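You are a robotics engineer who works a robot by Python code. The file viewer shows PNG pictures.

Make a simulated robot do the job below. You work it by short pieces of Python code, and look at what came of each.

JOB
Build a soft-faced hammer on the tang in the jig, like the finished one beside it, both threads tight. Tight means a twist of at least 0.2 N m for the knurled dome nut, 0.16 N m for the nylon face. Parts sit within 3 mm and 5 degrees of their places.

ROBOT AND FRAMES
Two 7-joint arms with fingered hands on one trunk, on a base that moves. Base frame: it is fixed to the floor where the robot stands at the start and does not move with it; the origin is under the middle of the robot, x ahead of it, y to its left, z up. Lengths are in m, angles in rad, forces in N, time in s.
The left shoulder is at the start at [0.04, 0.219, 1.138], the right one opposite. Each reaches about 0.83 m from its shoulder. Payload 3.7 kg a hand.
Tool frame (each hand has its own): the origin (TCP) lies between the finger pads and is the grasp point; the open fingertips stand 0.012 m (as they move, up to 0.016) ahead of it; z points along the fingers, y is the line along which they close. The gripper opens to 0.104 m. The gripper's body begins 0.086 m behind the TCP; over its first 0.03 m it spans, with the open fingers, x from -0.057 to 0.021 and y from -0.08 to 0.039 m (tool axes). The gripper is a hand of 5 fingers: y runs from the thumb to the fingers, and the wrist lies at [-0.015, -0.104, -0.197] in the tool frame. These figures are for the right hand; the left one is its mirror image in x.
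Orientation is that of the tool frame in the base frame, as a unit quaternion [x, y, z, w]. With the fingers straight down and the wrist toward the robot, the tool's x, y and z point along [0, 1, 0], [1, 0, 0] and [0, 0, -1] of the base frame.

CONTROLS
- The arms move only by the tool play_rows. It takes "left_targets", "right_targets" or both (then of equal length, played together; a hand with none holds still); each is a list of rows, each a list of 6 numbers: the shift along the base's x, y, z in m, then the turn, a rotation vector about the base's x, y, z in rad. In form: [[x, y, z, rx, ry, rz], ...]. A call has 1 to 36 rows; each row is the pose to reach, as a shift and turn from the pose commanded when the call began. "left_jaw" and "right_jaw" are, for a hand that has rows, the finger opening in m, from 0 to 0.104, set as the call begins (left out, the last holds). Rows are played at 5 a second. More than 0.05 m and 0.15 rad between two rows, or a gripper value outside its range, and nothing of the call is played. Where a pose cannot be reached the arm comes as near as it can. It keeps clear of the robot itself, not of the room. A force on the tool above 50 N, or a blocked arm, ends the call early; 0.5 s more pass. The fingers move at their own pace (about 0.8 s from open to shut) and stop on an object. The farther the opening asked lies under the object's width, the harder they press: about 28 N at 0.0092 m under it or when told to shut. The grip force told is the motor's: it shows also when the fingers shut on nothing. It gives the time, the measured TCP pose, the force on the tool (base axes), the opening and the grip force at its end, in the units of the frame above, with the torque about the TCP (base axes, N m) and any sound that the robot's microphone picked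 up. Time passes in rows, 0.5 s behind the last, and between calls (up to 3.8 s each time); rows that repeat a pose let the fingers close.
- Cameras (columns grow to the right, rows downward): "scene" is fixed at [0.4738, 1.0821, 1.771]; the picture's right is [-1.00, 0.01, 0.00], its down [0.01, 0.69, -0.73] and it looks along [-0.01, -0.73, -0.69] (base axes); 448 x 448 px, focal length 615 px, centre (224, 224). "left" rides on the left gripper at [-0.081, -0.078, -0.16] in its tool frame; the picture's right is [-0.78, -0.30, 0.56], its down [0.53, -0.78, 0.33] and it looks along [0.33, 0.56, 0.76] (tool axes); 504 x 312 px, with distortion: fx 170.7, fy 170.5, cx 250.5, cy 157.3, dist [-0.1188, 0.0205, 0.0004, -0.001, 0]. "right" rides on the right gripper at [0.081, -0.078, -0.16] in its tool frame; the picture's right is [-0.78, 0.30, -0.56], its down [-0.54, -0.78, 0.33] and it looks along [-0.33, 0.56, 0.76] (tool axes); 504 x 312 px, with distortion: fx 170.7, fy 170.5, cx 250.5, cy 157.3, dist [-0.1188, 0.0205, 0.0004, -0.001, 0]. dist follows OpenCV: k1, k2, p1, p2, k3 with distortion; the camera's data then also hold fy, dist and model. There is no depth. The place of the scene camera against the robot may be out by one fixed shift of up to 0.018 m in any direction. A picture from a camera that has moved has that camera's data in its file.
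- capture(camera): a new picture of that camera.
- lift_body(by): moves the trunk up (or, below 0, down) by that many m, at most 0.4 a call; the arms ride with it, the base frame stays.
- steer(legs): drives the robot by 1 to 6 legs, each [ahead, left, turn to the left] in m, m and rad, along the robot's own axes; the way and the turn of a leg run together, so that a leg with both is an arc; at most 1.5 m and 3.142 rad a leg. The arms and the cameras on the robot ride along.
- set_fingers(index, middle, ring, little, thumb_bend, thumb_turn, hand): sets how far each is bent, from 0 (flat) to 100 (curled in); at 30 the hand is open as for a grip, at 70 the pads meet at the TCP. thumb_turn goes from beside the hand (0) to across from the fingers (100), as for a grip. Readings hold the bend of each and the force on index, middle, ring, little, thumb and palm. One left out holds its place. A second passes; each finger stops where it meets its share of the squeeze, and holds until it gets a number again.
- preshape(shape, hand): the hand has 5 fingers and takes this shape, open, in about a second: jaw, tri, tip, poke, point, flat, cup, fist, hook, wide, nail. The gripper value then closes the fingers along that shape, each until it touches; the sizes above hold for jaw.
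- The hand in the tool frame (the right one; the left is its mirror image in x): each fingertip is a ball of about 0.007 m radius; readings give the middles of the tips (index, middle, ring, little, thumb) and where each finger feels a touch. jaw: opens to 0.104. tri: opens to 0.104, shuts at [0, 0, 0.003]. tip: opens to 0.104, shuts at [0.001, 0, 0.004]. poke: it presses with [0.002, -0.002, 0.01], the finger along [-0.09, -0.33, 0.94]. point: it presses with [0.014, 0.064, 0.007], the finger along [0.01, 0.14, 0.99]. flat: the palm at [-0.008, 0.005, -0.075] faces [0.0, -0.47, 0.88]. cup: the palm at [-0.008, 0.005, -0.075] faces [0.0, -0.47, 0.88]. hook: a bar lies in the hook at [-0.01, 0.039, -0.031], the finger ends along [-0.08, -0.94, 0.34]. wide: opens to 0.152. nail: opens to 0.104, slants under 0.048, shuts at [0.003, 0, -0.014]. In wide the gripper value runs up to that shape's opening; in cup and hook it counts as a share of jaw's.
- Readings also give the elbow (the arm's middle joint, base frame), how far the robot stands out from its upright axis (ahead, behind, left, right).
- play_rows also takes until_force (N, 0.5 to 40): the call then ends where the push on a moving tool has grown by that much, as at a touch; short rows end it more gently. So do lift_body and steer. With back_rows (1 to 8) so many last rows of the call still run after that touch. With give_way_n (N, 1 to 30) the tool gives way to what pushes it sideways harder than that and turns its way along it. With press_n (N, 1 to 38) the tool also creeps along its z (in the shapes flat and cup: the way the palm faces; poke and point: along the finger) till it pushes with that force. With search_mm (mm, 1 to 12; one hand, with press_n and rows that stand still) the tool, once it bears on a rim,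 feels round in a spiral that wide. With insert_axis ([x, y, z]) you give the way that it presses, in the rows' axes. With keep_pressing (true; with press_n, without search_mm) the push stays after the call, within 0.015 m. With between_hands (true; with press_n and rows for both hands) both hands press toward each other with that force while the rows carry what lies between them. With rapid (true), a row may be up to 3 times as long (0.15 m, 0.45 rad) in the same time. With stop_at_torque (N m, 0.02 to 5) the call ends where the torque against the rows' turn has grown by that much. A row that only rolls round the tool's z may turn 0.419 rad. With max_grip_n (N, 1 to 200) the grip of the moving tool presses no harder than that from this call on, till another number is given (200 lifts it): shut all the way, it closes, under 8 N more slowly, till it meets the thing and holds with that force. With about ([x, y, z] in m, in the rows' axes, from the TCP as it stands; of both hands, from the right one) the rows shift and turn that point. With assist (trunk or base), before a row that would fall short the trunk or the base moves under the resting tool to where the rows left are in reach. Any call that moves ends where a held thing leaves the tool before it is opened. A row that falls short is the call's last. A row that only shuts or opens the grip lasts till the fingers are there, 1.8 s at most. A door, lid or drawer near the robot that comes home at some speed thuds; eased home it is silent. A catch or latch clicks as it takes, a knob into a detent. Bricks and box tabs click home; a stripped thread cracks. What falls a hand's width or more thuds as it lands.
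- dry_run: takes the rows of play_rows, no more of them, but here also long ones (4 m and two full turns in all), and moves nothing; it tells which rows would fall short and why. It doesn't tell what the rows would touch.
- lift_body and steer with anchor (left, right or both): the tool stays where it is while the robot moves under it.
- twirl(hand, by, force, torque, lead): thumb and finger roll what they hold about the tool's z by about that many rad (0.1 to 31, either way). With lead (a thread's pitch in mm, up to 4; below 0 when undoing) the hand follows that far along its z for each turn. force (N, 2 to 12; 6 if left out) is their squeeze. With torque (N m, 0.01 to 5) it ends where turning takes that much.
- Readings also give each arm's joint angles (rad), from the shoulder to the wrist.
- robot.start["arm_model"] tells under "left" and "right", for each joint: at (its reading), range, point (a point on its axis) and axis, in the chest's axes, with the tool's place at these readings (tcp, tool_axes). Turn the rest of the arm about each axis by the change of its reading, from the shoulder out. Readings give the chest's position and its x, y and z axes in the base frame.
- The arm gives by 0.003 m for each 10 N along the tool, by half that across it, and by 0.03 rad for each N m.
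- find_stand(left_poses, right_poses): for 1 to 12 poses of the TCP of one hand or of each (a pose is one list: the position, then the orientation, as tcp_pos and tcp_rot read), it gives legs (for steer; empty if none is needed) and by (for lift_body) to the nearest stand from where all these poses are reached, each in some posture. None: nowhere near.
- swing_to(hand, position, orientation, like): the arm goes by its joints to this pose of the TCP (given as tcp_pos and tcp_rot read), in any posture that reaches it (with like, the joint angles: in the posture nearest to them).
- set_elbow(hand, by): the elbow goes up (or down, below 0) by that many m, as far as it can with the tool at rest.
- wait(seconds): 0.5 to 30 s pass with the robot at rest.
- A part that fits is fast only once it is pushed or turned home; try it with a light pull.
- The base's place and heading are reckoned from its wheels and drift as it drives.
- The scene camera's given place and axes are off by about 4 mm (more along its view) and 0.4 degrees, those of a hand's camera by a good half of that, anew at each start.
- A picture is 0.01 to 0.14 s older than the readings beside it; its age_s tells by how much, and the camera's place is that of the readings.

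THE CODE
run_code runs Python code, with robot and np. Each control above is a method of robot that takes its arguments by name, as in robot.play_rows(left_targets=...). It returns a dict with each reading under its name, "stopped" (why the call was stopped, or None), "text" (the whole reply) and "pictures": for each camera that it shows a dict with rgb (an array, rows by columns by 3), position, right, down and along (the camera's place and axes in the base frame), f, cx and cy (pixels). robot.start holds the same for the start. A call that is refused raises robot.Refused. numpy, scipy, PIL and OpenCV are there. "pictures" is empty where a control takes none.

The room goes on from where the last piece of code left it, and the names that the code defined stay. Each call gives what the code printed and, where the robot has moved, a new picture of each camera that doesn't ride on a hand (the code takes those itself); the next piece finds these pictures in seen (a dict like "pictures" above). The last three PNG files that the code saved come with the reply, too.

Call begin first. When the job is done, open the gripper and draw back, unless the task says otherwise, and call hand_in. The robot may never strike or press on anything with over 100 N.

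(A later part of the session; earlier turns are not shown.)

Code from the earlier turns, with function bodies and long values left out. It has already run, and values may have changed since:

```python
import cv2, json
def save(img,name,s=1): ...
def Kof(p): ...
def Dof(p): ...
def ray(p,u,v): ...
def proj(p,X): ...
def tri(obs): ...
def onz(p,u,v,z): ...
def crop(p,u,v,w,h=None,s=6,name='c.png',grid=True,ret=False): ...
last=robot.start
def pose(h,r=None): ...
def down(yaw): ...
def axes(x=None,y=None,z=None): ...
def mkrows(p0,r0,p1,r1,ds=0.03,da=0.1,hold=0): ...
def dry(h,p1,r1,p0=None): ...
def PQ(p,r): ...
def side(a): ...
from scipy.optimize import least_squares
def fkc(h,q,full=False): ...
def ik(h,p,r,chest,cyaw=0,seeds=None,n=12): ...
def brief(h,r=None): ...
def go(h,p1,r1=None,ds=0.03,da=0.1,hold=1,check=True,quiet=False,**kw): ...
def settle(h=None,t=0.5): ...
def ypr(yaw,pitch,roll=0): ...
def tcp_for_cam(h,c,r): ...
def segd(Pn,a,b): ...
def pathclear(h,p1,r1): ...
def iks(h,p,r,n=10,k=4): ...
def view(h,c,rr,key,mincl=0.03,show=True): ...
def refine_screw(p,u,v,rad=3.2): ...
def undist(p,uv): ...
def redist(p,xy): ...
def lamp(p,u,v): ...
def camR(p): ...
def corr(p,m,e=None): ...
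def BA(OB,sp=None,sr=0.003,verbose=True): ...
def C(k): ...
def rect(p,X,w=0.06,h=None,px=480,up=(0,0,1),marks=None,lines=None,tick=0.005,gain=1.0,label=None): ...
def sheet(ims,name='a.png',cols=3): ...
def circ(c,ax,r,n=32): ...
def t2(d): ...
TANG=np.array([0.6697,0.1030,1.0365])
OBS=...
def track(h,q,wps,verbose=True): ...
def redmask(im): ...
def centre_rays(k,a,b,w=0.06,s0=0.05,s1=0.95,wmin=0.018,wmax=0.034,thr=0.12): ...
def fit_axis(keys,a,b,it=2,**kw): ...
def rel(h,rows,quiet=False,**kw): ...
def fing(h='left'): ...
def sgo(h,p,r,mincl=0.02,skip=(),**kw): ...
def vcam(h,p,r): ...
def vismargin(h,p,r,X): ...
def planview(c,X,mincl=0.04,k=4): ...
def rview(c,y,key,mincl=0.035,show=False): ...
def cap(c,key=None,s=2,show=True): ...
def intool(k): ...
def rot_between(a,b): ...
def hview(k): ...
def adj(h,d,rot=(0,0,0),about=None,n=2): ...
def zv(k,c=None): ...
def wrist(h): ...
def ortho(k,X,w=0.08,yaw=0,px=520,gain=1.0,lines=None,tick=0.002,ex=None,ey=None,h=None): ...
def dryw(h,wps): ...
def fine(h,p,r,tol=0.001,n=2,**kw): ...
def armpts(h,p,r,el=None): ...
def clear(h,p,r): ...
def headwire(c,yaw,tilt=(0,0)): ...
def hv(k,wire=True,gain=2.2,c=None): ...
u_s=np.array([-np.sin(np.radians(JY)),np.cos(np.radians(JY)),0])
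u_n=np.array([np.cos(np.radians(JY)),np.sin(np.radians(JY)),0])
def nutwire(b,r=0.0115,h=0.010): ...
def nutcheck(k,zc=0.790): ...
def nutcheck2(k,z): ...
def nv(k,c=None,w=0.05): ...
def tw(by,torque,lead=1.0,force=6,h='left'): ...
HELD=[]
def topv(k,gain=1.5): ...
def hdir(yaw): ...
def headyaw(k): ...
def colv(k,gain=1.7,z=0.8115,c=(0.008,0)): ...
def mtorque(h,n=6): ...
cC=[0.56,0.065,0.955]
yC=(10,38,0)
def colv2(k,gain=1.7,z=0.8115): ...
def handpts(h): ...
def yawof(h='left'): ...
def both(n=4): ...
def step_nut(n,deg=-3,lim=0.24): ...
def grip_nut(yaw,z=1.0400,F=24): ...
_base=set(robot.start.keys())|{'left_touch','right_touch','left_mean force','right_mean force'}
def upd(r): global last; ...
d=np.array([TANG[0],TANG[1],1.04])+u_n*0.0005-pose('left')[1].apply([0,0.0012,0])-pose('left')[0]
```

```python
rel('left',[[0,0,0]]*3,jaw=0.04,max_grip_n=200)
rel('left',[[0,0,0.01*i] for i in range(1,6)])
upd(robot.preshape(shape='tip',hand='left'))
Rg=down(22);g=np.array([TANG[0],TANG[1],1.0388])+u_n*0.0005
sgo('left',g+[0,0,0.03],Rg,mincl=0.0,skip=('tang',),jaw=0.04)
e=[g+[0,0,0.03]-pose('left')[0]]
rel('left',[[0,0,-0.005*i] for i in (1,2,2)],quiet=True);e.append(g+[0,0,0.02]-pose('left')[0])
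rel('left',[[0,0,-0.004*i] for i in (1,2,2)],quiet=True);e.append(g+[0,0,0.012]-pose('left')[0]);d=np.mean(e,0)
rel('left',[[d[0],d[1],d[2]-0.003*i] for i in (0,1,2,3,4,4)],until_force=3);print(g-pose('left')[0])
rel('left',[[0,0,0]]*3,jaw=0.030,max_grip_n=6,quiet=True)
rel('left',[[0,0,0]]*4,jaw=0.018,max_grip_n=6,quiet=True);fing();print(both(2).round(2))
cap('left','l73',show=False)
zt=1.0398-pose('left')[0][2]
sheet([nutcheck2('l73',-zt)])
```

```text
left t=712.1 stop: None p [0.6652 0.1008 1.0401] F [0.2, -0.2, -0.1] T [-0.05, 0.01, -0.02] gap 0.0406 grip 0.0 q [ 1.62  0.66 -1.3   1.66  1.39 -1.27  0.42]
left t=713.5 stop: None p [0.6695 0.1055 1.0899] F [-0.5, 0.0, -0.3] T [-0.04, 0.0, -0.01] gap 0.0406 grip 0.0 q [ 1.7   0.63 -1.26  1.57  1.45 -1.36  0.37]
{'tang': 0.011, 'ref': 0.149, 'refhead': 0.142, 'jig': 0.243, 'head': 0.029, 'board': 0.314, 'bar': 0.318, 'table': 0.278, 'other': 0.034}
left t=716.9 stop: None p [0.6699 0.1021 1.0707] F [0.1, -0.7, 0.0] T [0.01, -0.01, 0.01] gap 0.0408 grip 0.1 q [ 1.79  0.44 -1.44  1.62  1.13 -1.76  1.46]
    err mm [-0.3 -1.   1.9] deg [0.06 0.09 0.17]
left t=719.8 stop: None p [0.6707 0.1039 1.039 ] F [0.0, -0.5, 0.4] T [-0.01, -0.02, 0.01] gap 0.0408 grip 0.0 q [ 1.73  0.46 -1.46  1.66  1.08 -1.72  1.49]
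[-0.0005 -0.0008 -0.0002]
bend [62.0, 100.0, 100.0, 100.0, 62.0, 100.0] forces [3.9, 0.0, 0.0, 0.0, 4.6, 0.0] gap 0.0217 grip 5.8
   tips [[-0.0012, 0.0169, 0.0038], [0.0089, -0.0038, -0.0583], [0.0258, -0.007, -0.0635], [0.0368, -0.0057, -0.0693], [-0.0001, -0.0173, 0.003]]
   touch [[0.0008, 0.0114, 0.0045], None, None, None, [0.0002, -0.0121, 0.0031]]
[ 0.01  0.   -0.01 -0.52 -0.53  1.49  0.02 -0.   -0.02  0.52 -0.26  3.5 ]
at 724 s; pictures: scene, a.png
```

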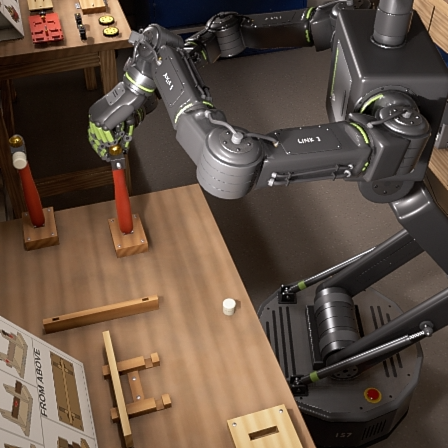

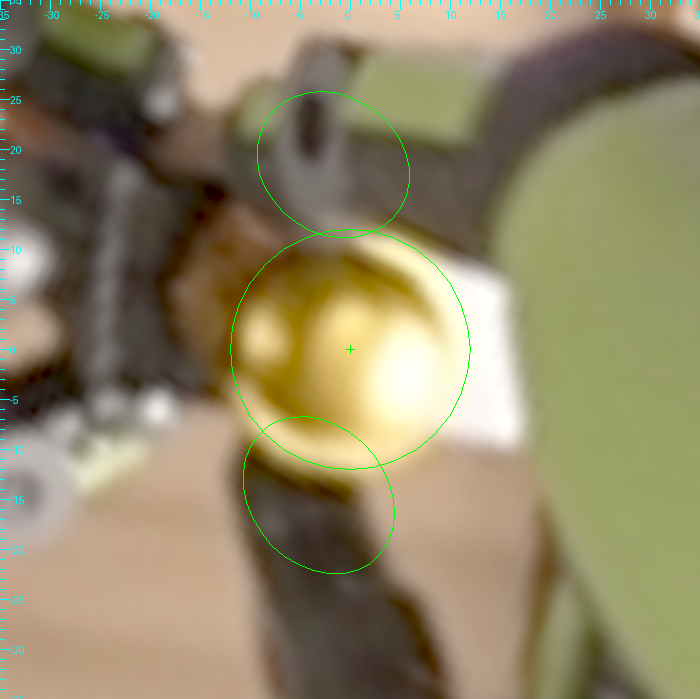

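```python
rel('left',[[0,0,0]]*3,jaw=0.031,max_grip_n=200,quiet=True)
d=pose('left')[1].apply([0.0013,0,0]);rel('left',[d]*3)
r=tw(2.0,0.28,lead=0.1,force=12);fing();fing('right');print(yawof(),both(2).round(2))
cap('right','r61',show=False);cap('left','l74',show=False)
sheet([nv('r61',c=TANG-[0,0,0.008],w=0.07),topv('l74',2)])
```

```text
left t=726.4 stop: None p [0.6709 0.1043 1.0387] F [-0.1, 0.2, 0.0] T [0.01, 0.01, -0.02] gap 0.03 grip 0.1 q [ 1.73  0.46 -1.46  1.66  1.08 -1.72  1.49]
  >> ['fingers rolled: 2.042', 'strokes: 6']
left t=741.5 stop: None p [0.6709 0.1044 1.0386] F [-0.1, 0.0, -0.9] T [-0.04, 0.02, 0.0] gap 0.0281 grip 0.0 q [ 1.73  0.46 -1.46  1.66  1.08 -1.72  1.49]
['left_mean force: [-0.16, -0.08, -0.08]', 'right_mean force: [0.42, -0.42, 3.33]', 'fingers rolled: 2.042', 'strokes: 6']
bend [59.0, 95.0, 97.0, 99.0, 59.0, 100.0] forces [0.1, 0.0, 0.0, 0.1, 0.0, 0.1] gap 0.0281 grip 0.0
   tips [[-0.0016, 0.0203, 0.004], [0.0077, -0.003, -0.0511], [0.0252, -0.0052, -0.058], [0.0359, -0.0069, -0.0646], [0.0003, -0.0218, 0.0034]]
   touch None
bend [61.0, 100.0, 100.0, 100.0, 63.0, 100.0] forces [14.8, 0.0, 0.0, 0.1, 15.3, 0.0] gap 0.019 grip 15.4
   tips [[0.0006, 0.0165, 0.0045], [-0.008, -0.0034, -0.0591], [-0.025, -0.0041, -0.0655], [-0.0373, -0.0051, -0.0697], [0.0002, -0.0184, 0.0023]]
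   touch [[-0.0002, 0.0125, 0.0038], None, None, None, [0.0003, -0.0123, 0.0031]]
22.0 [ 0.02 -0.02  0.02 -0.15  0.13 -0.14  0.02  0.02 -0.04 -0.23 -0.88  3.24]
at 742 s; pictures: scene, a.png
```

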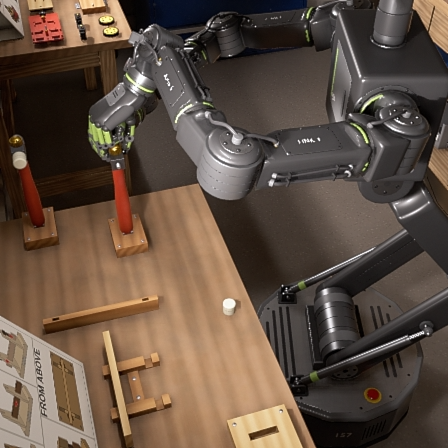

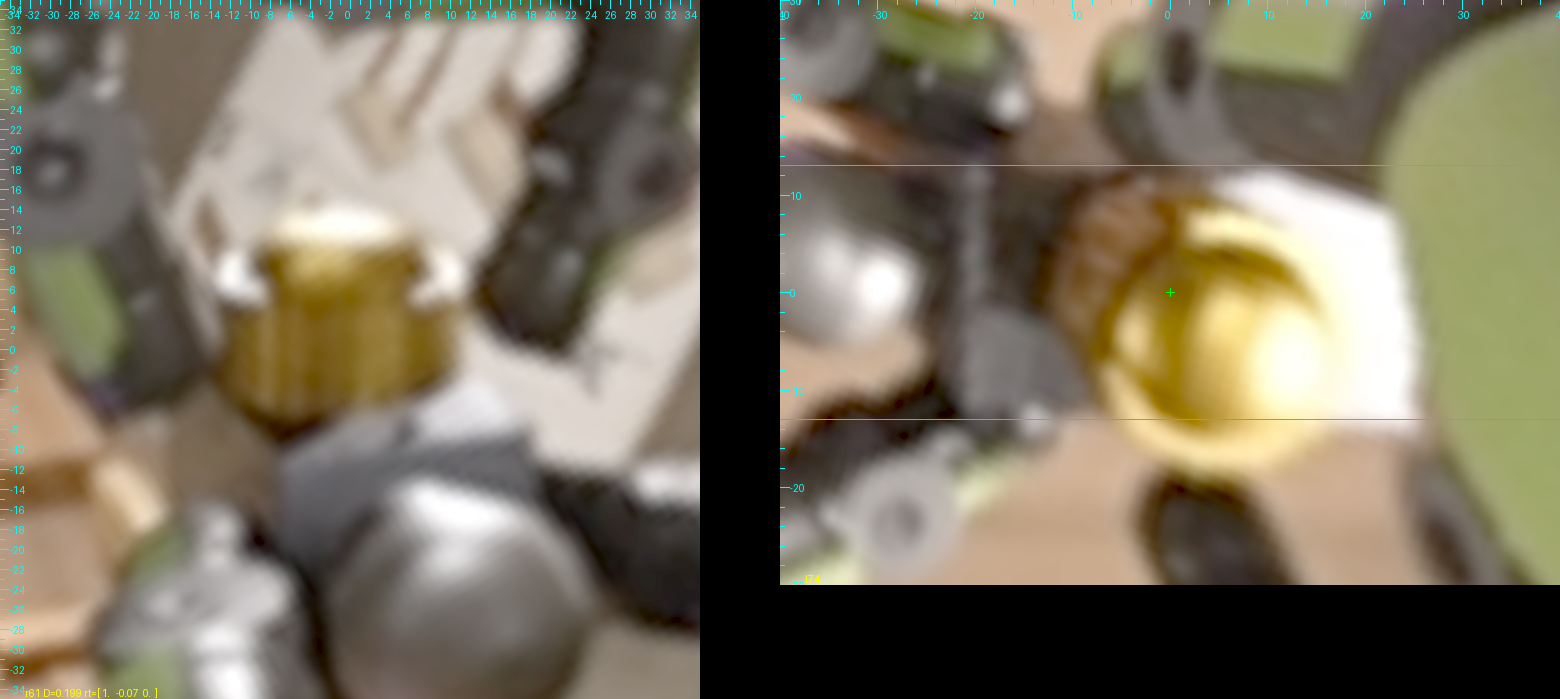

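```python
rel('left',[[0,0,0]]*3,jaw=0.04,quiet=True)
rel('left',[[0,0,0.01*i] for i in range(1,6)])
rel('right',[[0,0,0]]*4,jaw=0.044)
rel('right',[-u_s*0.012*i for i in range(1,9)])
Xn=np.array([TANG+u_s*a+u_n*b+[0,0,c] for a in (-.015,.015) for b in (-.015,.015) for c in (-0.03,0.01)])
for c in ([0.65,-0.015,1.045],[0.61,0.0,1.045],[0.58,0.02,1.045]):
    print(c);planview(c,Xn,mincl=0.03,k=3)
```

```text
left t=744.7 stop: None p [0.6715 0.1027 1.0893] F [-0.4, -0.7, -0.7] T [-0.02, -0.01, 0.01] gap 0.0395 grip 0.1 q [ 1.83  0.43 -1.43  1.58  1.16 -1.77  1.43]
right t=747.3 stop: None p [0.6753 0.0891 1.0132] F [0.3, 0.9, 0.5] T [0.01, -0.01, -0.01] gap 0.0433 grip 0.1 q [ 1.29  0.46 -1.55  1.32  0.14  0.42  2.75]
right t=749.4 stop: None p [ 0.7024 -0.0023  1.0132] F [0.4, -0.3, 0.3] T [0.01, 0.0, -0.04] gap 0.0433 grip 0.0 q [ 1.33  0.58 -1.59  1.2   0.13  0.66  2.8 ]
[0.65, -0.015, 1.045]
[70.395  0.038 70.    70.     0.   ] [0.7867 0.1236 1.0636] 0.48 [ 1.29  0.08 -1.26  0.68  0.1   0.73  1.16]
[ 49.207   0.042  80.     70.    -15.   ] [0.7943 0.1141 1.0726] 0.52 [ 1.29  0.12 -1.24  0.76  0.12  0.66  1.05]
[46.279  0.042 60.    80.    15.   ] [0.7751 0.128  1.0913] 0.41 [ 1.29  0.01 -1.26  0.54  0.28  0.93  1.1 ]
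[0.61, 0.0, 1.045]
[65.385  0.05  50.    70.     0.   ] [0.7858 0.0835 1.0636] 0.68 [ 1.1   0.28 -1.08  1.24  0.6   0.16  0.44]
[53.464  0.046 50.    60.     0.   ] [0.7862 0.084  1.0325] 0.72 [ 1.17  0.32 -1.2   1.25  0.25  0.04  0.89]
[40.708  0.044 50.    40.     0.   ] [0.7766 0.0725 0.9726] 0.72 [ 1.2   0.31 -1.19  1.26  1.21 -0.36 -0.06]
[0.58, 0.02, 1.045]
[51.981  0.05  30.    70.     0.   ] [0.7738 0.0384 1.0636] 0.72 [ 0.92  0.32 -0.96  1.56 -0.69 -0.4   1.48]
[61.717  0.046 30.    50.     0.   ] [0.7701 0.0362 1.0019] 0.81 [ 1.13  0.41 -1.22  1.58 -0.07 -0.58  1.2 ]
[65.916  0.046 30.    60.     0.   ] [0.7743 0.0386 1.0325] 0.79 [ 1.05  0.39 -1.13  1.58 -0.37 -0.51  1.37]
at 749 s; pictures: scene
```

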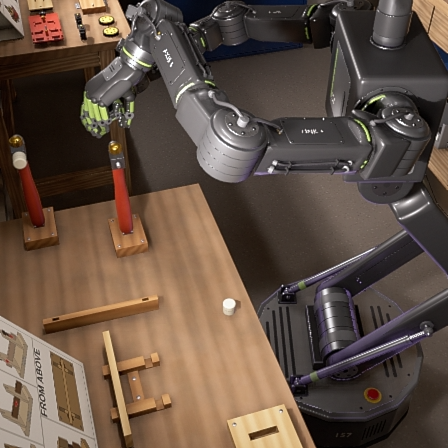

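```python
sgo('right',[0.74,-0.06,1.03],ypr(60,70))
rview([0.60,0.0,1.045],(45,65,0),'r62',mincl=0.03)
upd(robot.preshape(shape='tri',hand='left'))
grip_nut(8,z=1.0405)
sheet([nv('r62',c=TANG-[0,0,0.004],w=0.05),nv('r59',c=TANG-[0,0,0.004],w=0.05)])
```

```text
{'tang': 0.087, 'ref': 0.13, 'refhead': 0.118, 'jig': 0.174, 'head': 0.05, 'board': 0.425, 'bar': 0.363, 'table': 0.165, 'other': 0.113}
right t=753.4 stop: None p [ 0.741  -0.0624  1.0303] F [-0.5, -1.0, 0.0] T [0.0, 0.01, 0.03] gap 0.0433 grip 0.1 q [ 0.9   0.61 -0.87  1.35 -0.2   0.56  1.3 ]
    err mm [ 1.  -2.4  0.3] deg [-0.01 -0.45  0.12]
{'tang': 0.075, 'ref': 0.056, 'refhead': 0.063, 'jig': 0.213, 'head': 0.048, 'board': 0.354, 'bar': 0.335, 'table': 0.167, 'other': 0.069}
{'tang': 0.013, 'ref': 0.149, 'refhead': 0.143, 'jig': 0.245, 'head': 0.03, 'board': 0.315, 'bar': 0.32, 'table': 0.28, 'other': 0.058}
left t=757.9 stop: None p [0.668  0.1041 1.0685] F [-0.1, -0.1, 0.1] T [0.01, -0.01, 0.01] gap 0.0435 grip 6.8 q [ 1.77  0.52 -1.4   1.68  1.15 -1.63  1.24]
    err mm [-1.   1.1 -2. ] deg [ 0.17 -0.15  0.03]
left t=760.7 stop: None p [0.6686 0.102  1.0404] F [0.2, -0.5, -0.1] T [0.01, 0.01, -0.03] gap 0.0416 grip 0.2 q [ 1.72  0.53 -1.43  1.71  1.1  -1.6   1.28]
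[0.0004 0.001  0.0001]
bend [64.0, 63.0, 100.0, 100.0, 62.0, 100.0] forces [2.1, 2.8, 0.0, 0.0, 5.0, 0.1] gap 0.0189 grip 5.6
   tips [[-0.0091, 0.0148, 0.0039], [0.0089, 0.0163, 0.0044], [0.0252, -0.0069, -0.0634], [0.0352, -0.0073, -0.0683], [0.0001, -0.018, 0.0031]]
   touch [[-0.0049, 0.0107, 0.0038], [0.0071, 0.0107, 0.004], None, None, [-0.0005, -0.0117, 0.0036]]
[ 0.01 -0.02 -0.02  0.34  0.03  0.08 -0.   -0.02 -0.    0.22  0.01  0.14]
at 765 s; pictures: scene, a.png
```

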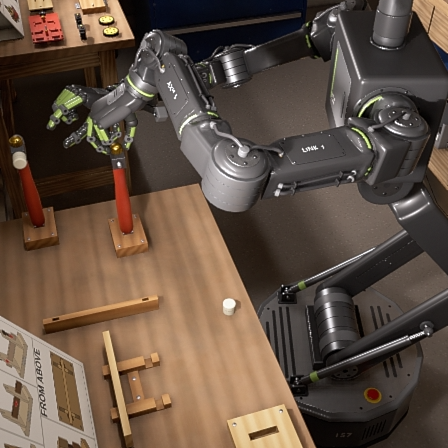

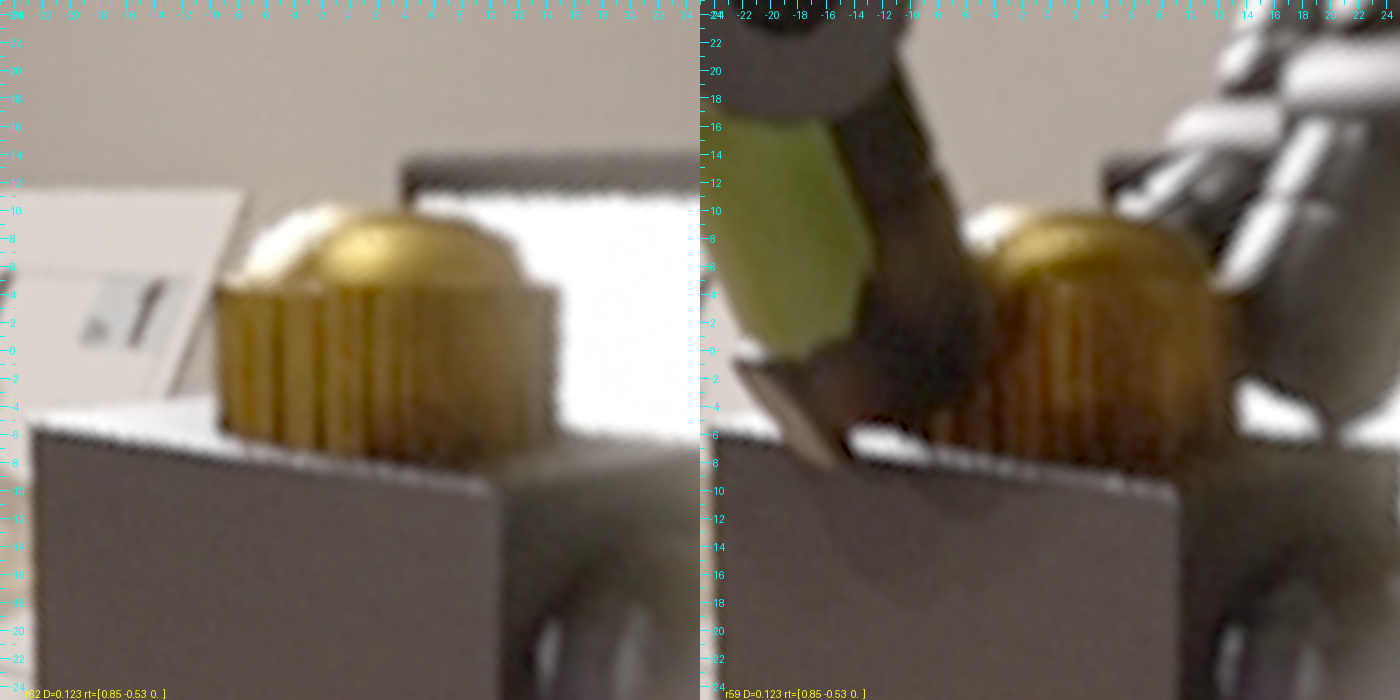

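```python
rel('left',[[0,0,0]]*5,jaw=0.0,max_grip_n=26);settle(t=2);fing()
strips=[]
def strip(lbl):
    cap('right','rs',show=False);im=rect('rs',TANG-[0,0,0.008],0.05,0.013,1000,marks=[],gain=2.2,tick=0.001,label=lbl);strips.append(im)
def step2(n,deg=-2.5,lim=0.29):
    for i in range(n):
        a=np.radians(deg)
        r=rel('left',[[0,0,0,0,0,a/2],[0,0,0,0,0,a],[0,0,0,0,0,a]],quiet=True)
        A=both(3);t=[x for x in (last.get('left_touch') or []) if x is not None]
        print(yawof(),'Tz %.3f'%A[2],'F',A[3:6].round(1),np.array(last['left_finger forces'])[[0,1,4]],(np.array(t)*1000).round(0).tolist(),r['stopped'])
        strip('%.1f deg T=%.3f'%(yawof(),A[2]))
        if A[2]>lim or r['stopped'] or len(t)<3 or max(x[2] for x in t)>0.007 or np.hypot(*A[3:5])>3: break
strip('start');step2(9)
sheet(strips,cols=2)
```

```text
left t=766.0 stop: None p [0.6688 0.1021 1.0406] F [0.3, 1.1, 0.7] T [-0.01, -0.02, 0.01] gap 0.0153 grip 18.2 q [ 1.72  0.53 -1.43  1.71  1.1  -1.6   1.28]
bend [65.0, 63.0, 100.0, 100.0, 63.0, 100.0] forces [6.7, 9.3, 0.0, 0.0, 15.2, 0.0] gap 0.0152 grip 17.9
   tips [[-0.0099, 0.0129, 0.0043], [0.0089, 0.0163, 0.0044], [0.0256, -0.004, -0.0652], [0.0372, -0.0063, -0.0711], [-0.0012, -0.0159, 0.0034]]
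   touch [[-0.0058, 0.0095, 0.0037], [0.0067, 0.0114, 0.0043], None, None, [0.0008, -0.0111, 0.0027]]
5.6 Tz 0.063 F [ 0.1 -0.3  0.6] [11.8 15.4 23.5] [[-6.0, 10.0, 4.0], [7.0, 12.0, 5.0], [1.0, -11.0, 2.0]] None
3.2 Tz 0.087 F [ 0.1 -0.4  0.4] [11.9 15.2 24.3] [[-6.0, 10.0, 4.0], [7.0, 12.0, 4.0], [0.0, -11.0, 1.0]] None
1.0 Tz 0.127 F [-0.4 -0.6  0.6] [11.6 15.7 25.2] [[-6.0, 10.0, 4.0], [7.0, 12.0, 5.0], [1.0, -11.0, 2.0]] None
-1.9 Tz 0.127 F [-0.1 -0.6  2.6] [11.1 16.4 25.5] [[-6.0, 9.0, 4.0], [7.0, 12.0, 4.0], [1.0, -11.0, 2.0]] None
-4.3 Tz 0.187 F [ 0.6 -0.3  2.8] [13.2 16.  26. ] [[-6.0, 10.0, 4.0], [7.0, 12.0, 4.0], [1.0, -11.0, 2.0]] None
-6.6 Tz 0.180 F [-0.4 -0.1  3.4] [14.9 15.3 24.8] [[-7.0, 10.0, 5.0], [6.0, 12.0, 5.0], [0.0, -11.0, 2.0]] None
-9.2 Tz 0.163 F [ 0.5 -0.3  0.8] [15.1 15.2 24.8] [[-7.0, 11.0, 5.0], [6.0, 12.0, 4.0], [-1.0, -11.0, 2.0]] None
-11.6 Tz 0.200 F [-0.2 -0.4  0.2] [15.5 14.9 24.9] [[-7.0, 11.0, 5.0], [6.0, 12.0, 6.0], [-1.0, -11.0, 2.0]] None
-14.2 Tz 0.190 F [ 0.  -0.2  0.4] [12.1 14.  24.5] [[-7.0, 10.0, 4.0], [7.0, 12.0, 5.0], [-1.0, -11.0, 1.0]] None
at 789 s; pictures: scene, a.png
```

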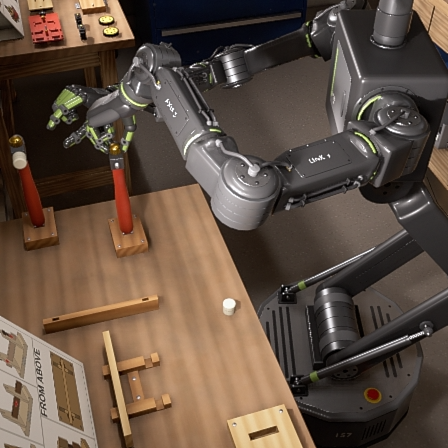

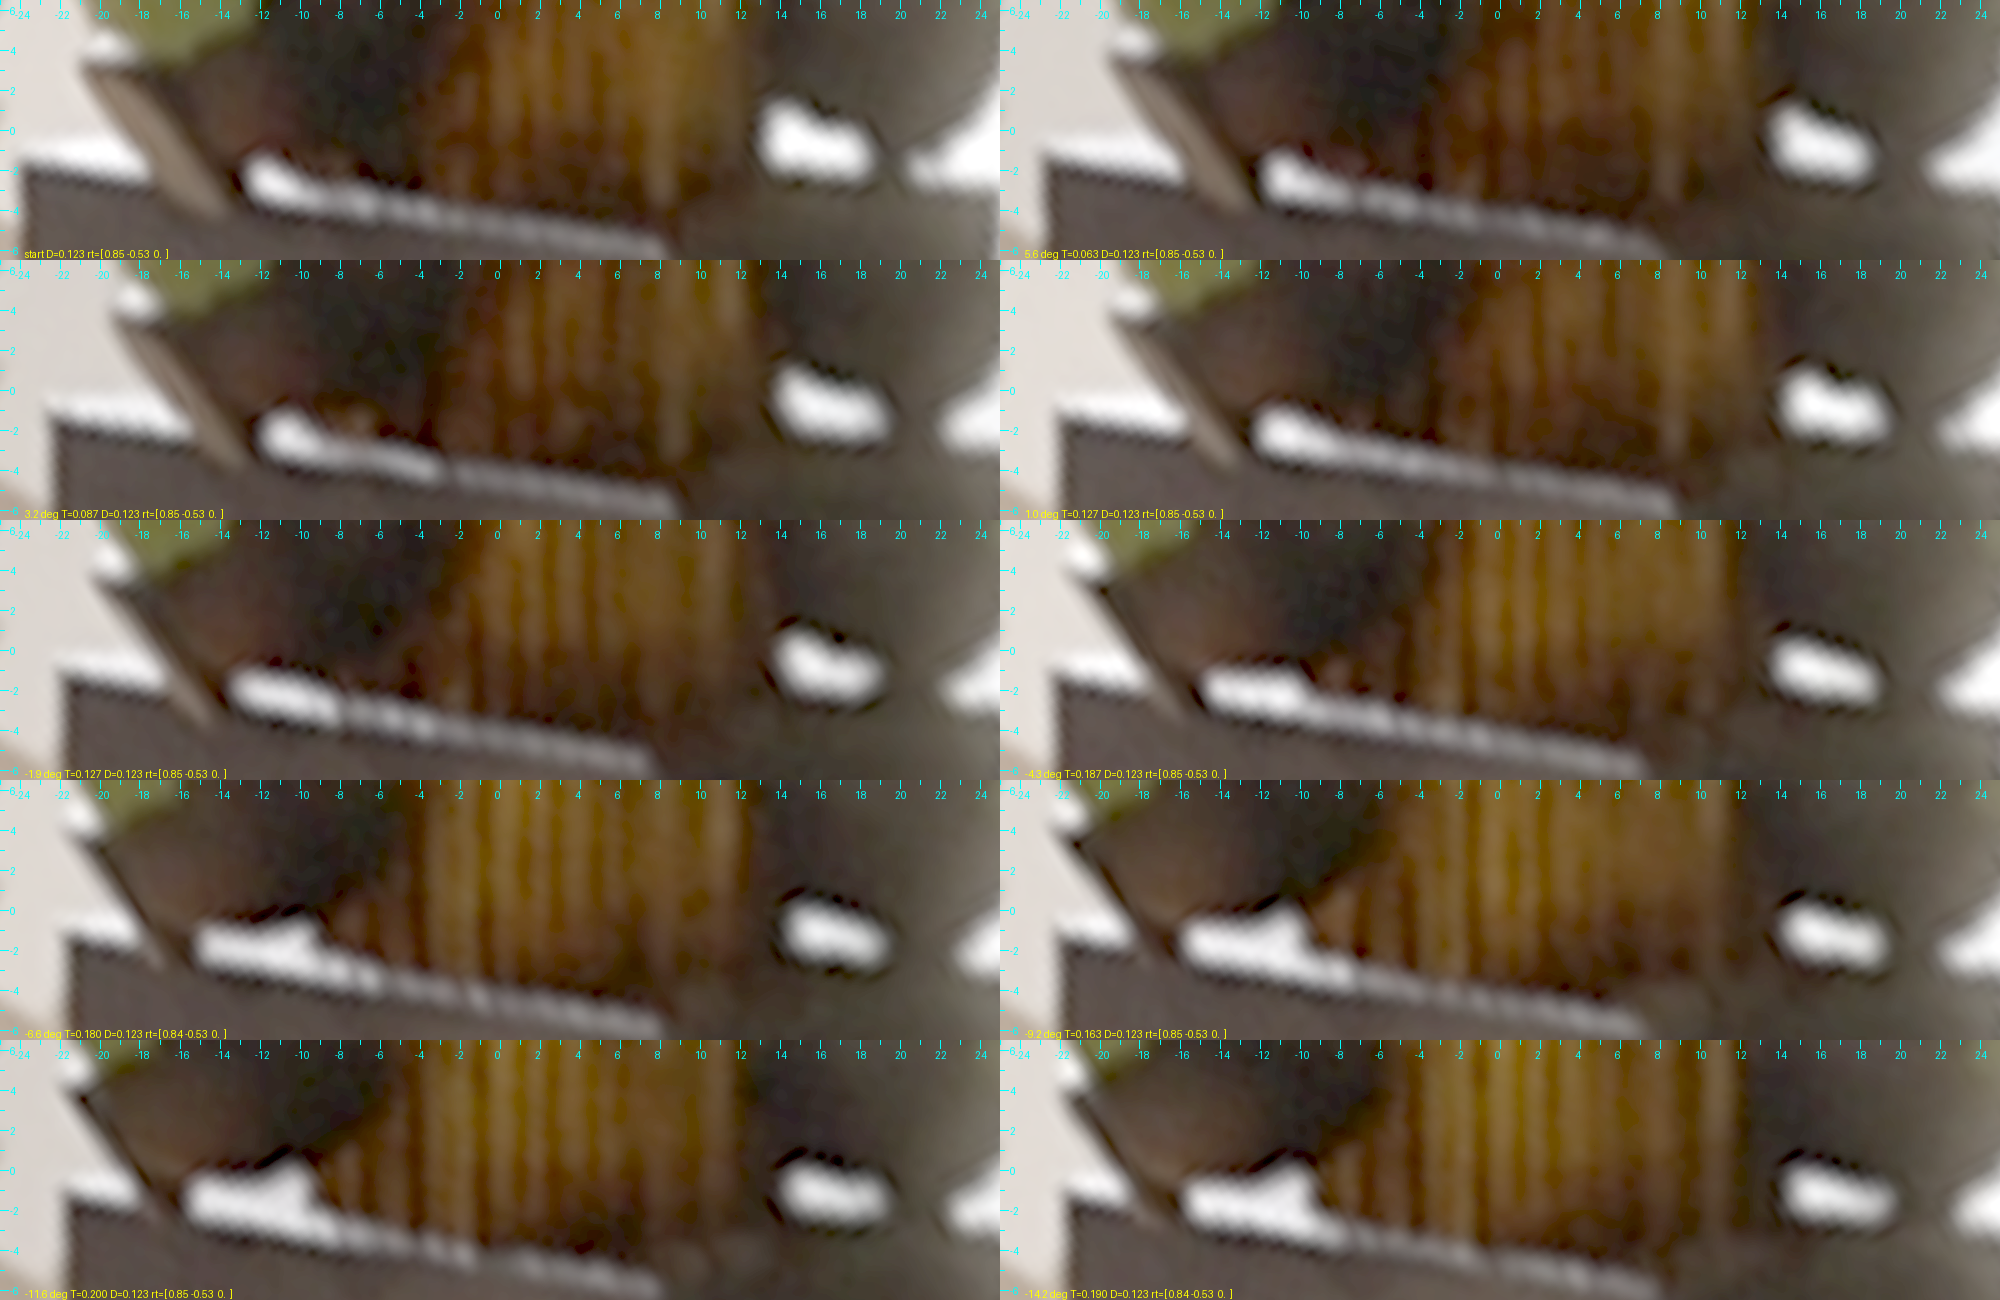

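```python
rel('left',[[0,0,0]]*3,jaw=0.04)
rel('left',[[0,0,0.01*i] for i in range(1,6)])
sgo('left',[0.665,0.17,1.075],down(0),mincl=0.01);settle();cap('left','l75',show=False);print(headyaw('l75'))
sgo('right',[0.73,-0.04,1.0],ypr(25,55))
rview(cC,yC,'r63',mincl=0.025)
def collaryaw(k):
    p=C(k);c=np.array([TANG[0],TANG[1],0.8115]);xs=np.arange(-8,8.1,.5);ys=np.arange(11,18,0.05);E=[]
    # centre along u_s is taken as given; lower edge of the collar's front side
    for x in xs:
        uv=proj(p,c+x/1000*u_s-ys[:,None]/1000*u_n).astype(np.float32)
        b=cv2.remap(p['rgb'].astype(np.float32),uv[None,:,0],uv[None,:,1],cv2.INTER_CUBIC)[0][:,1]
        b=np.log(b+5);g=np.gradient(cv2.GaussianBlur(b.reshape(-1,1),(1,0),sigmaX=0.1,sigmaY=6).ravel());i=np.argmax(g)
        w=np.clip(g-0.5*g[i],0,None)*(np.abs(ys-ys[i])<1.2);E.append((w@ys)/w.sum())
    E=np.array(E);o=least_squares(lambda a:a[0]*xs+a[1]-E,[0,14],loss='soft_l1',f_scale=0.1)
    return round(float(np.degrees(np.arctan(o.x[0]))),2),round(float(o.x[1]),2),round(float(o.fun.std()),2)
print([collaryaw(k) for k in ('l18','l21','r47','r63')])
sheet([colv2('r47',2),colv2('r63',2)])
```

```text
left t=790.8 stop: None p [0.6692 0.1022 1.0403] F [-0.1, -0.8, 0.3] T [0.01, -0.01, 0.02] gap 0.0414 grip 0.2 q [ 1.67  0.63 -1.38  1.72  1.21 -1.37  0.85]
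left t=792.3 stop: None p [0.6701 0.101  1.0901] F [-0.9, -0.1, 0.4] T [0.02, 0.03, 0.0] gap 0.0414 grip 0.1 q [ 1.77  0.59 -1.35  1.65  1.29 -1.44  0.81]
{'tang': 0.028, 'ref': 0.154, 'refhead': 0.149, 'jig': 0.251, 'head': 0.04, 'board': 0.26, 'bar': 0.286, 'table': 0.284, 'other': 0.057}
left t=793.4 stop: None p [0.6645 0.1707 1.0743] F [0.2, -0.5, -0.5] T [-0.01, 0.01, 0.02] gap 0.0414 grip 0.1 q [ 1.75  0.74 -1.36  1.74  1.22 -1.52  0.98]
    err mm [-0.5  0.7 -0.7] deg [-0.08  0.41  0.16]
(-6.9, 12.09, 0.13)
{'tang': 0.079, 'ref': 0.06, 'refhead': 0.066, 'jig': 0.191, 'head': 0.046, 'board': 0.36, 'bar': 0.337, 'table': 0.193, 'other': 0.115}
right t=795.5 stop: None p [ 0.7312 -0.0421  1.0025] F [0.6, 0.5, -0.4] T [0.01, 0.0, -0.02] gap 0.0433 grip 0.1 q [ 0.88  0.62 -1.04  1.87 -0.26 -0.62  1.24]
    err mm [ 1.2 -2.1  2.5] deg [-0.31 -0.32  0.13]
{'tang': 0.066, 'ref': 0.11, 'refhead': 0.126, 'jig': 0.064, 'head': 0.058, 'board': 0.382, 'bar': 0.237, 'table': 0.074, 'other': 0.134}
[(0.57, 15.02, 0.09), (0.36, 15.53, 0.07), (-1.05, 14.24, 0.49), (-2.03, 14.2, 0.1)]
at 798 s; pictures: scene, a.png
```

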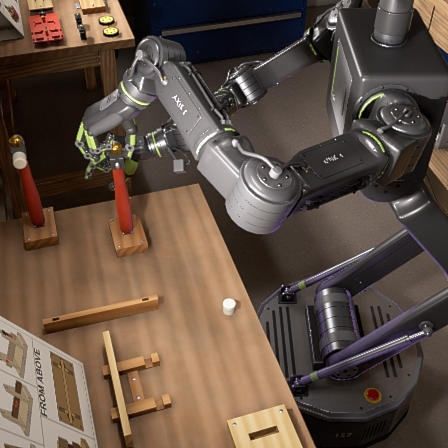

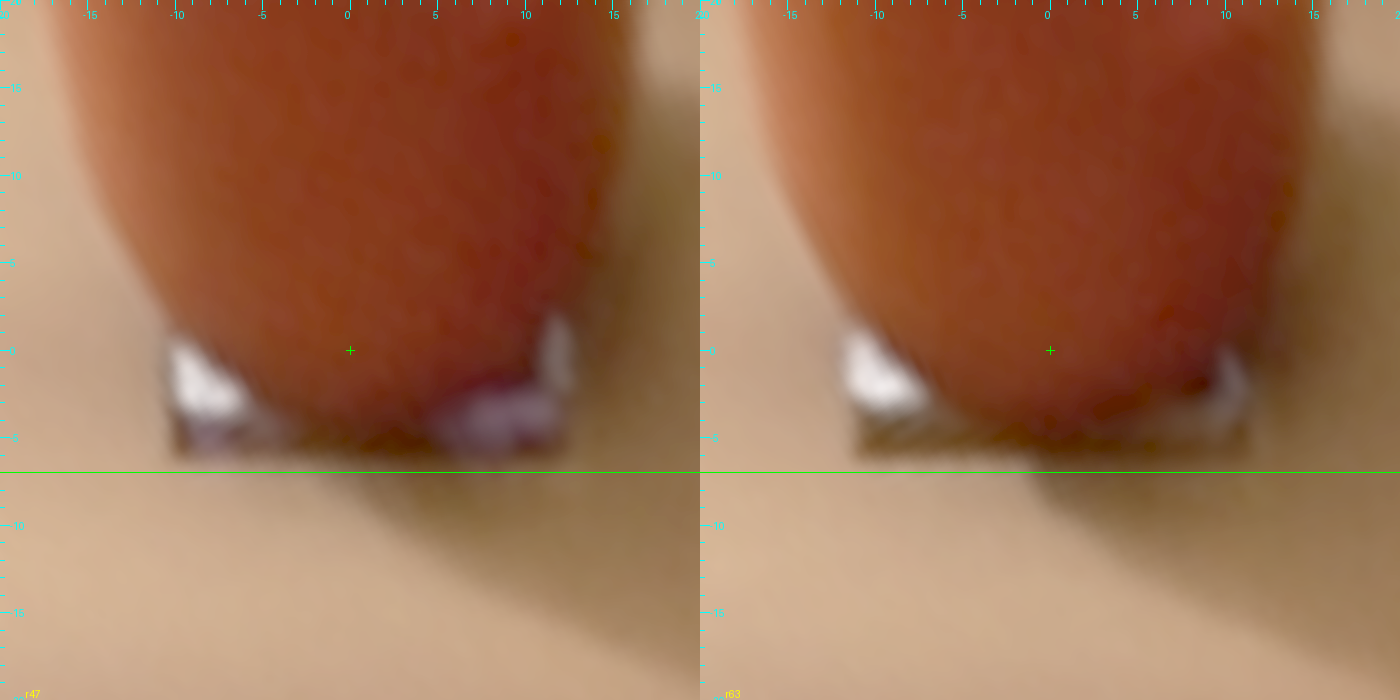

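```python
import inspect
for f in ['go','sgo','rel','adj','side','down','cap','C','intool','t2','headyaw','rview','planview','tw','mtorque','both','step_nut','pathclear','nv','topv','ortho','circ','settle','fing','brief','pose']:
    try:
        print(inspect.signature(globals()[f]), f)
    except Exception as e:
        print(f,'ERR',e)
print(OBS.keys(), HELD)
print(brief() if True else '')
```

```text
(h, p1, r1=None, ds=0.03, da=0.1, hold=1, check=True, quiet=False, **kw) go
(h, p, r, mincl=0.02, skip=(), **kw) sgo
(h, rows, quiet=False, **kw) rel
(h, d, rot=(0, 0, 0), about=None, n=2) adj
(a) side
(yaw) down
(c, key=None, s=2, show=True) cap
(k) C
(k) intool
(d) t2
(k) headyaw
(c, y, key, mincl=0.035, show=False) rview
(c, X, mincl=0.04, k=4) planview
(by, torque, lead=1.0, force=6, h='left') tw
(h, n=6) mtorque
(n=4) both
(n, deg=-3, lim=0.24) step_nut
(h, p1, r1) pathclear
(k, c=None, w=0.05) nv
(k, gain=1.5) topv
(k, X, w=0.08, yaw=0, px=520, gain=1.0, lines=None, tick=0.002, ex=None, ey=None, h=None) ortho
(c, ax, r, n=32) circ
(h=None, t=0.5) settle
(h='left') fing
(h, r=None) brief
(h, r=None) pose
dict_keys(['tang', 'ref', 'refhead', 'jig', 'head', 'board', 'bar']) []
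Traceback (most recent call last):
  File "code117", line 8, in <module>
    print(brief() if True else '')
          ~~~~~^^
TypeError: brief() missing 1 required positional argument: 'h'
at 798 s; pictures: none, as the robot has not moved
```

```python
import dis
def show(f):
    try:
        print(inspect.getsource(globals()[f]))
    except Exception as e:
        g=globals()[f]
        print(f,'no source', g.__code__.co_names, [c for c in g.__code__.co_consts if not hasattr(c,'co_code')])
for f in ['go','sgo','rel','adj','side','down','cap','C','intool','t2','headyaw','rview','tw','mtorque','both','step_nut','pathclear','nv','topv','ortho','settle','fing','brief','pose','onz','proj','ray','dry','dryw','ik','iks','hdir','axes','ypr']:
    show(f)
print(OBS)
for a in (-73.4,-65,0):
    print(a, np.round(side(a).as_matrix(),3))
print(np.round(down(0).as_matrix(),3)); print(np.round(down(30).as_matrix(),3))
```

```text
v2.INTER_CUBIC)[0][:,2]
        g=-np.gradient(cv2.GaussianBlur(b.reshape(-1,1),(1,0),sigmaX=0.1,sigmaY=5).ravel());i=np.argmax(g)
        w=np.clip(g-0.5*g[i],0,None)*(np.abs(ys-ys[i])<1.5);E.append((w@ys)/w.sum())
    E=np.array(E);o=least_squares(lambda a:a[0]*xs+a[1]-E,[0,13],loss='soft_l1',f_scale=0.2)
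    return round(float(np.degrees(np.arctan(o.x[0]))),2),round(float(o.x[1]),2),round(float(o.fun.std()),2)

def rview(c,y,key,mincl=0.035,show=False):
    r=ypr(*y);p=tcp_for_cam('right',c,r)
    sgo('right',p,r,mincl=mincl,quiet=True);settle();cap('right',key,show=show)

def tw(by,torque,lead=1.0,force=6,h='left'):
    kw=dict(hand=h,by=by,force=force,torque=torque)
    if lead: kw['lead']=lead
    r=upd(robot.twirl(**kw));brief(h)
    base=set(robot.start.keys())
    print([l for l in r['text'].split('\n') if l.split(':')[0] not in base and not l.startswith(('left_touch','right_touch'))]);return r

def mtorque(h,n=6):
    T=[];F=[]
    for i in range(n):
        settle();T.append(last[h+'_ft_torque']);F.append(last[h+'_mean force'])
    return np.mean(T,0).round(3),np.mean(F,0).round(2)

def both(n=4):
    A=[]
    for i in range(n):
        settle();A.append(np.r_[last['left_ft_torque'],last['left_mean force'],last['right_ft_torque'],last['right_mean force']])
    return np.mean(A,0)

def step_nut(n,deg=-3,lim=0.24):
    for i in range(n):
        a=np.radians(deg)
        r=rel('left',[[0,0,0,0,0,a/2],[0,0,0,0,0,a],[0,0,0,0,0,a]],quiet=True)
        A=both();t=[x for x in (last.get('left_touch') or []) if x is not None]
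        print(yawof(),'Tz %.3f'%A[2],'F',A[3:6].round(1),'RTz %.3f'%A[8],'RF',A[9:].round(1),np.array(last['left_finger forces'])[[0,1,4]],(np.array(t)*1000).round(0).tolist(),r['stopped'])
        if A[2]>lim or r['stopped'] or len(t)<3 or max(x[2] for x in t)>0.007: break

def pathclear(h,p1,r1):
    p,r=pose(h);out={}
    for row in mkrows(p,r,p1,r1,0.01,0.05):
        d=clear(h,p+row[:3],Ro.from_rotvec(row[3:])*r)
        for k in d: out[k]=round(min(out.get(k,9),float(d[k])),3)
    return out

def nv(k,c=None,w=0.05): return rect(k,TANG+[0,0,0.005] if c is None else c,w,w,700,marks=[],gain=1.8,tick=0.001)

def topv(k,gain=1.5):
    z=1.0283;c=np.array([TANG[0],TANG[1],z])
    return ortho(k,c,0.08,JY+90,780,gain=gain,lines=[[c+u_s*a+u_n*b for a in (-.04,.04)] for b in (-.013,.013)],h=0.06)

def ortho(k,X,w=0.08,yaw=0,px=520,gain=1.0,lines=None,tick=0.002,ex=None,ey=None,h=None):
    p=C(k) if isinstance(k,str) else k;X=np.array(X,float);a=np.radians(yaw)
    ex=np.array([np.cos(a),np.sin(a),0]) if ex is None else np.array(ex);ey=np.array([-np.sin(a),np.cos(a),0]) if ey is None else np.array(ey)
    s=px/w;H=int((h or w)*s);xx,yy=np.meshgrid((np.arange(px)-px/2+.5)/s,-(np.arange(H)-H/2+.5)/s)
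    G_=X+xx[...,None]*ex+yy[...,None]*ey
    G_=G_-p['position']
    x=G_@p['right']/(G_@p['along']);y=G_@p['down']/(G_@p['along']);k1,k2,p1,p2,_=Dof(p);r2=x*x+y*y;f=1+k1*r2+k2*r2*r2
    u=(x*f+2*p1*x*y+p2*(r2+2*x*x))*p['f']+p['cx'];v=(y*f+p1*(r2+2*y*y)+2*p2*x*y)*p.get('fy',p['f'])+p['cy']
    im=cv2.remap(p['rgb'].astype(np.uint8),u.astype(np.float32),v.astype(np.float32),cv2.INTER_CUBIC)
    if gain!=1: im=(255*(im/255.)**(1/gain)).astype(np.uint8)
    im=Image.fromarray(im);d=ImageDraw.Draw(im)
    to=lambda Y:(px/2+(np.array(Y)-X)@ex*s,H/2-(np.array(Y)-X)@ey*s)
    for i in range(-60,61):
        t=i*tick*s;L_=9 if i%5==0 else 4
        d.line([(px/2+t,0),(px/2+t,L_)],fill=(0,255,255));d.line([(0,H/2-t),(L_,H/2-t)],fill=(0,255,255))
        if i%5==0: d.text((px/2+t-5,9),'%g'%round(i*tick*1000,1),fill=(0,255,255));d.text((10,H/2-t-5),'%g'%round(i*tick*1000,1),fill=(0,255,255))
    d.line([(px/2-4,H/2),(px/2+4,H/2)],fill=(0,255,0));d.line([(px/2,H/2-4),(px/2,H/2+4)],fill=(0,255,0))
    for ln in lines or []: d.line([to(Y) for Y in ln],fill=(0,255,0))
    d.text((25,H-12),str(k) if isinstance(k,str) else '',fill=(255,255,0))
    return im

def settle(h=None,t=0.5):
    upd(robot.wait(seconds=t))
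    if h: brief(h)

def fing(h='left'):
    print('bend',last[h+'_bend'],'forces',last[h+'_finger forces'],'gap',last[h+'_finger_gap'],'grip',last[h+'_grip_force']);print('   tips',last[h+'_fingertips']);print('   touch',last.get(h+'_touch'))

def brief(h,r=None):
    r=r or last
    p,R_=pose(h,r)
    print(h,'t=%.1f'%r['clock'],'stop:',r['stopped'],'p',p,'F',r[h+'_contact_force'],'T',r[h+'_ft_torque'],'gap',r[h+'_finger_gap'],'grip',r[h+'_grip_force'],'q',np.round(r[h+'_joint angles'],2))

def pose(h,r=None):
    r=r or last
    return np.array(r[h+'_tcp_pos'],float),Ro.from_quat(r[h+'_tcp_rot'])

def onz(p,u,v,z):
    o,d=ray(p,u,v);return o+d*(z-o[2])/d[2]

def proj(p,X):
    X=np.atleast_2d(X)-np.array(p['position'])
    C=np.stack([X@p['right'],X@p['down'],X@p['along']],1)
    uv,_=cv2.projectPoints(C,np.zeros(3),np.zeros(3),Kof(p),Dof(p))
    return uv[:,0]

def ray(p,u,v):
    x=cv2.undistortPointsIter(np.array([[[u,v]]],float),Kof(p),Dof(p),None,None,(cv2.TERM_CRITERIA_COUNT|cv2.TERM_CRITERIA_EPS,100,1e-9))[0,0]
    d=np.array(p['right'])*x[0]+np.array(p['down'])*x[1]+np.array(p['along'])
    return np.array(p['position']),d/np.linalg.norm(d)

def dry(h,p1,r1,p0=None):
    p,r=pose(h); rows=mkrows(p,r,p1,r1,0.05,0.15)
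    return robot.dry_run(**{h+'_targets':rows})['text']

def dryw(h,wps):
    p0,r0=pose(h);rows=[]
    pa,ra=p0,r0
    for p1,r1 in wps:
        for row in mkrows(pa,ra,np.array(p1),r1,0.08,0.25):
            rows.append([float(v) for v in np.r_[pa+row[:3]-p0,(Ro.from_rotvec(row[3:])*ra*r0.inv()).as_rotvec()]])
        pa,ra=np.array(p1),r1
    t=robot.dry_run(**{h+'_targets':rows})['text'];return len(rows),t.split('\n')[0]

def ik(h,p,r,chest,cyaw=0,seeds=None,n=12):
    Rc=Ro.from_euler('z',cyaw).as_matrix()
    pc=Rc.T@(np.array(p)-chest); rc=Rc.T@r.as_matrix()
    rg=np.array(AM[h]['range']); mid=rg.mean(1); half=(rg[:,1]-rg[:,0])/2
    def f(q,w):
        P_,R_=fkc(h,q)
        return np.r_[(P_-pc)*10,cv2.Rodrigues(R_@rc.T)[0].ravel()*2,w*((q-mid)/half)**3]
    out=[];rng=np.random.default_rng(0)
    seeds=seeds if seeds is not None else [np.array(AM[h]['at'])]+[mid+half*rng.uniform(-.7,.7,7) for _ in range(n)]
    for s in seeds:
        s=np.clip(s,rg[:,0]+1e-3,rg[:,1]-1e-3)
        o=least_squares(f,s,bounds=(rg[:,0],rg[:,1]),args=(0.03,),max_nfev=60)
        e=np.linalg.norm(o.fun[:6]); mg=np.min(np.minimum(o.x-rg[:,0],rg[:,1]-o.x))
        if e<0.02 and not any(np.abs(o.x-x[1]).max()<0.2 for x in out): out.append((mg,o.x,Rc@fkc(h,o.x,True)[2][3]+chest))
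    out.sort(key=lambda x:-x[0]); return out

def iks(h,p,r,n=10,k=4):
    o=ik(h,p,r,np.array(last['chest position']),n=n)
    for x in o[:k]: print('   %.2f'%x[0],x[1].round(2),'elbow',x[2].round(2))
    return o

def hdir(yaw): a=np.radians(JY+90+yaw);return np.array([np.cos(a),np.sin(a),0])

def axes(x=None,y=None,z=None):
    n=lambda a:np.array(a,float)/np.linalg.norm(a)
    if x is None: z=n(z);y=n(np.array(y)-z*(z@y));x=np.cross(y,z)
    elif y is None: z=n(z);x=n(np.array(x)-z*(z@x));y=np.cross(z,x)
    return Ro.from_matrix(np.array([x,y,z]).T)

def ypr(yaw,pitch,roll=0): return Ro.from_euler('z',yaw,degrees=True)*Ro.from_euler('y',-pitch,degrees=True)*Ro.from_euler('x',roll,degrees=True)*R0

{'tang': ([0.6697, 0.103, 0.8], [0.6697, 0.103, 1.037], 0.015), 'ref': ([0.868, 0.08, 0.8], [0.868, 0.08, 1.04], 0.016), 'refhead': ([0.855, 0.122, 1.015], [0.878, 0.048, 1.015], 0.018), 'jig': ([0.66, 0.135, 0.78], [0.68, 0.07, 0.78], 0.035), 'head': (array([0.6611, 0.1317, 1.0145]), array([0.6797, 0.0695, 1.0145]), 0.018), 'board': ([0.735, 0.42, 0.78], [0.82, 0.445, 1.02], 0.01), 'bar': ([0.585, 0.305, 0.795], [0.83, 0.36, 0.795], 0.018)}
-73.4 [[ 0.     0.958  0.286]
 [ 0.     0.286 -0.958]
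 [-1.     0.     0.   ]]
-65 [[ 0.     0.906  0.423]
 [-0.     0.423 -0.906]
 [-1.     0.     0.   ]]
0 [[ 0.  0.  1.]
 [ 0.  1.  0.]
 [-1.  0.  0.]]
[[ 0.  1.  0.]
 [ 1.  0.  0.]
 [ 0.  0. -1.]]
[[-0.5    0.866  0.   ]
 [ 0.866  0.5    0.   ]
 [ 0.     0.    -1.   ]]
at 798 s; pictures: none, as the robot has not moved
```

```python
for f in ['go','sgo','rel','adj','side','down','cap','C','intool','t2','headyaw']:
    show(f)
cap('scene','s_a')
```

```text
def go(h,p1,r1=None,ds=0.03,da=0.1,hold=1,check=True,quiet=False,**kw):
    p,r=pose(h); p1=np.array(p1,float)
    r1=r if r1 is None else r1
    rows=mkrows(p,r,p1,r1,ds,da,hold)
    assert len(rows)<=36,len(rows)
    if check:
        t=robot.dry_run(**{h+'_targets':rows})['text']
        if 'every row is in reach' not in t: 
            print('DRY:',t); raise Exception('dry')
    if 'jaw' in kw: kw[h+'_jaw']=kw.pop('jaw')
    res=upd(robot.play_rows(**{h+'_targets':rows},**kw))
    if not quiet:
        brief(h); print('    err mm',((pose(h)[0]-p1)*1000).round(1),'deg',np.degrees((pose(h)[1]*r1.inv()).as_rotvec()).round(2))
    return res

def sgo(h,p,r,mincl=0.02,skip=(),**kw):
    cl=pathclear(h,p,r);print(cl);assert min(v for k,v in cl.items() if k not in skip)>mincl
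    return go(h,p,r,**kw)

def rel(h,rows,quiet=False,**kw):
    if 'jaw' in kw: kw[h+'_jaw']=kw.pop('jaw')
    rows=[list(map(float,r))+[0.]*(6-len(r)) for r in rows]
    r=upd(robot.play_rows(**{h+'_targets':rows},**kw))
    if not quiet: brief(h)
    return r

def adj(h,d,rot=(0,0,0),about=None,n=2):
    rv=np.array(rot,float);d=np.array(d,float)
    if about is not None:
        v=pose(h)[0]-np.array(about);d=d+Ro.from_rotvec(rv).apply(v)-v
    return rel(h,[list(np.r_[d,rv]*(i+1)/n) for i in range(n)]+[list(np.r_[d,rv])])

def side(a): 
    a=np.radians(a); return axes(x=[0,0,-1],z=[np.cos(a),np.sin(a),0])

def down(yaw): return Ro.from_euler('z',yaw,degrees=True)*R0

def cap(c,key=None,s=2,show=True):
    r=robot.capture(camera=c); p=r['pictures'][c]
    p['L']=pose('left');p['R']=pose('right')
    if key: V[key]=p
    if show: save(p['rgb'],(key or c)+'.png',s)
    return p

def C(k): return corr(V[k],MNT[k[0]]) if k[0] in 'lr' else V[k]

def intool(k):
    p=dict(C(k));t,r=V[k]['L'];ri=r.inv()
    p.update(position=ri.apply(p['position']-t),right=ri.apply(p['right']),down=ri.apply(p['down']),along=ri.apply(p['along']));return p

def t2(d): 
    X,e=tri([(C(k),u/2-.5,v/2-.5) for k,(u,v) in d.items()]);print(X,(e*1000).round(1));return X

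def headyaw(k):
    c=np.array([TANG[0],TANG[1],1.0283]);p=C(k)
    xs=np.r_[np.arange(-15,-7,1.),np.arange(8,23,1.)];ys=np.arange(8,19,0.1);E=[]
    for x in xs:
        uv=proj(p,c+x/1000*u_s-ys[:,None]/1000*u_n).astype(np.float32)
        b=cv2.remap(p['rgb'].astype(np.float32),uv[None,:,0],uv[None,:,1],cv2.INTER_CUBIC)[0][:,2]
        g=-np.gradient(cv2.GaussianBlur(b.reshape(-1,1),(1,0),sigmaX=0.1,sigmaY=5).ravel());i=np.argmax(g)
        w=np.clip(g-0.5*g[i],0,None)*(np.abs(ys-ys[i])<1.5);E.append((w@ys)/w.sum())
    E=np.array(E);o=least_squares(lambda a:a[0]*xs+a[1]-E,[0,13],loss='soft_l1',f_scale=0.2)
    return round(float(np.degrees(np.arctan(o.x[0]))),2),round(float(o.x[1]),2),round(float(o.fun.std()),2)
at 798 s; pictures: s_a.png
```

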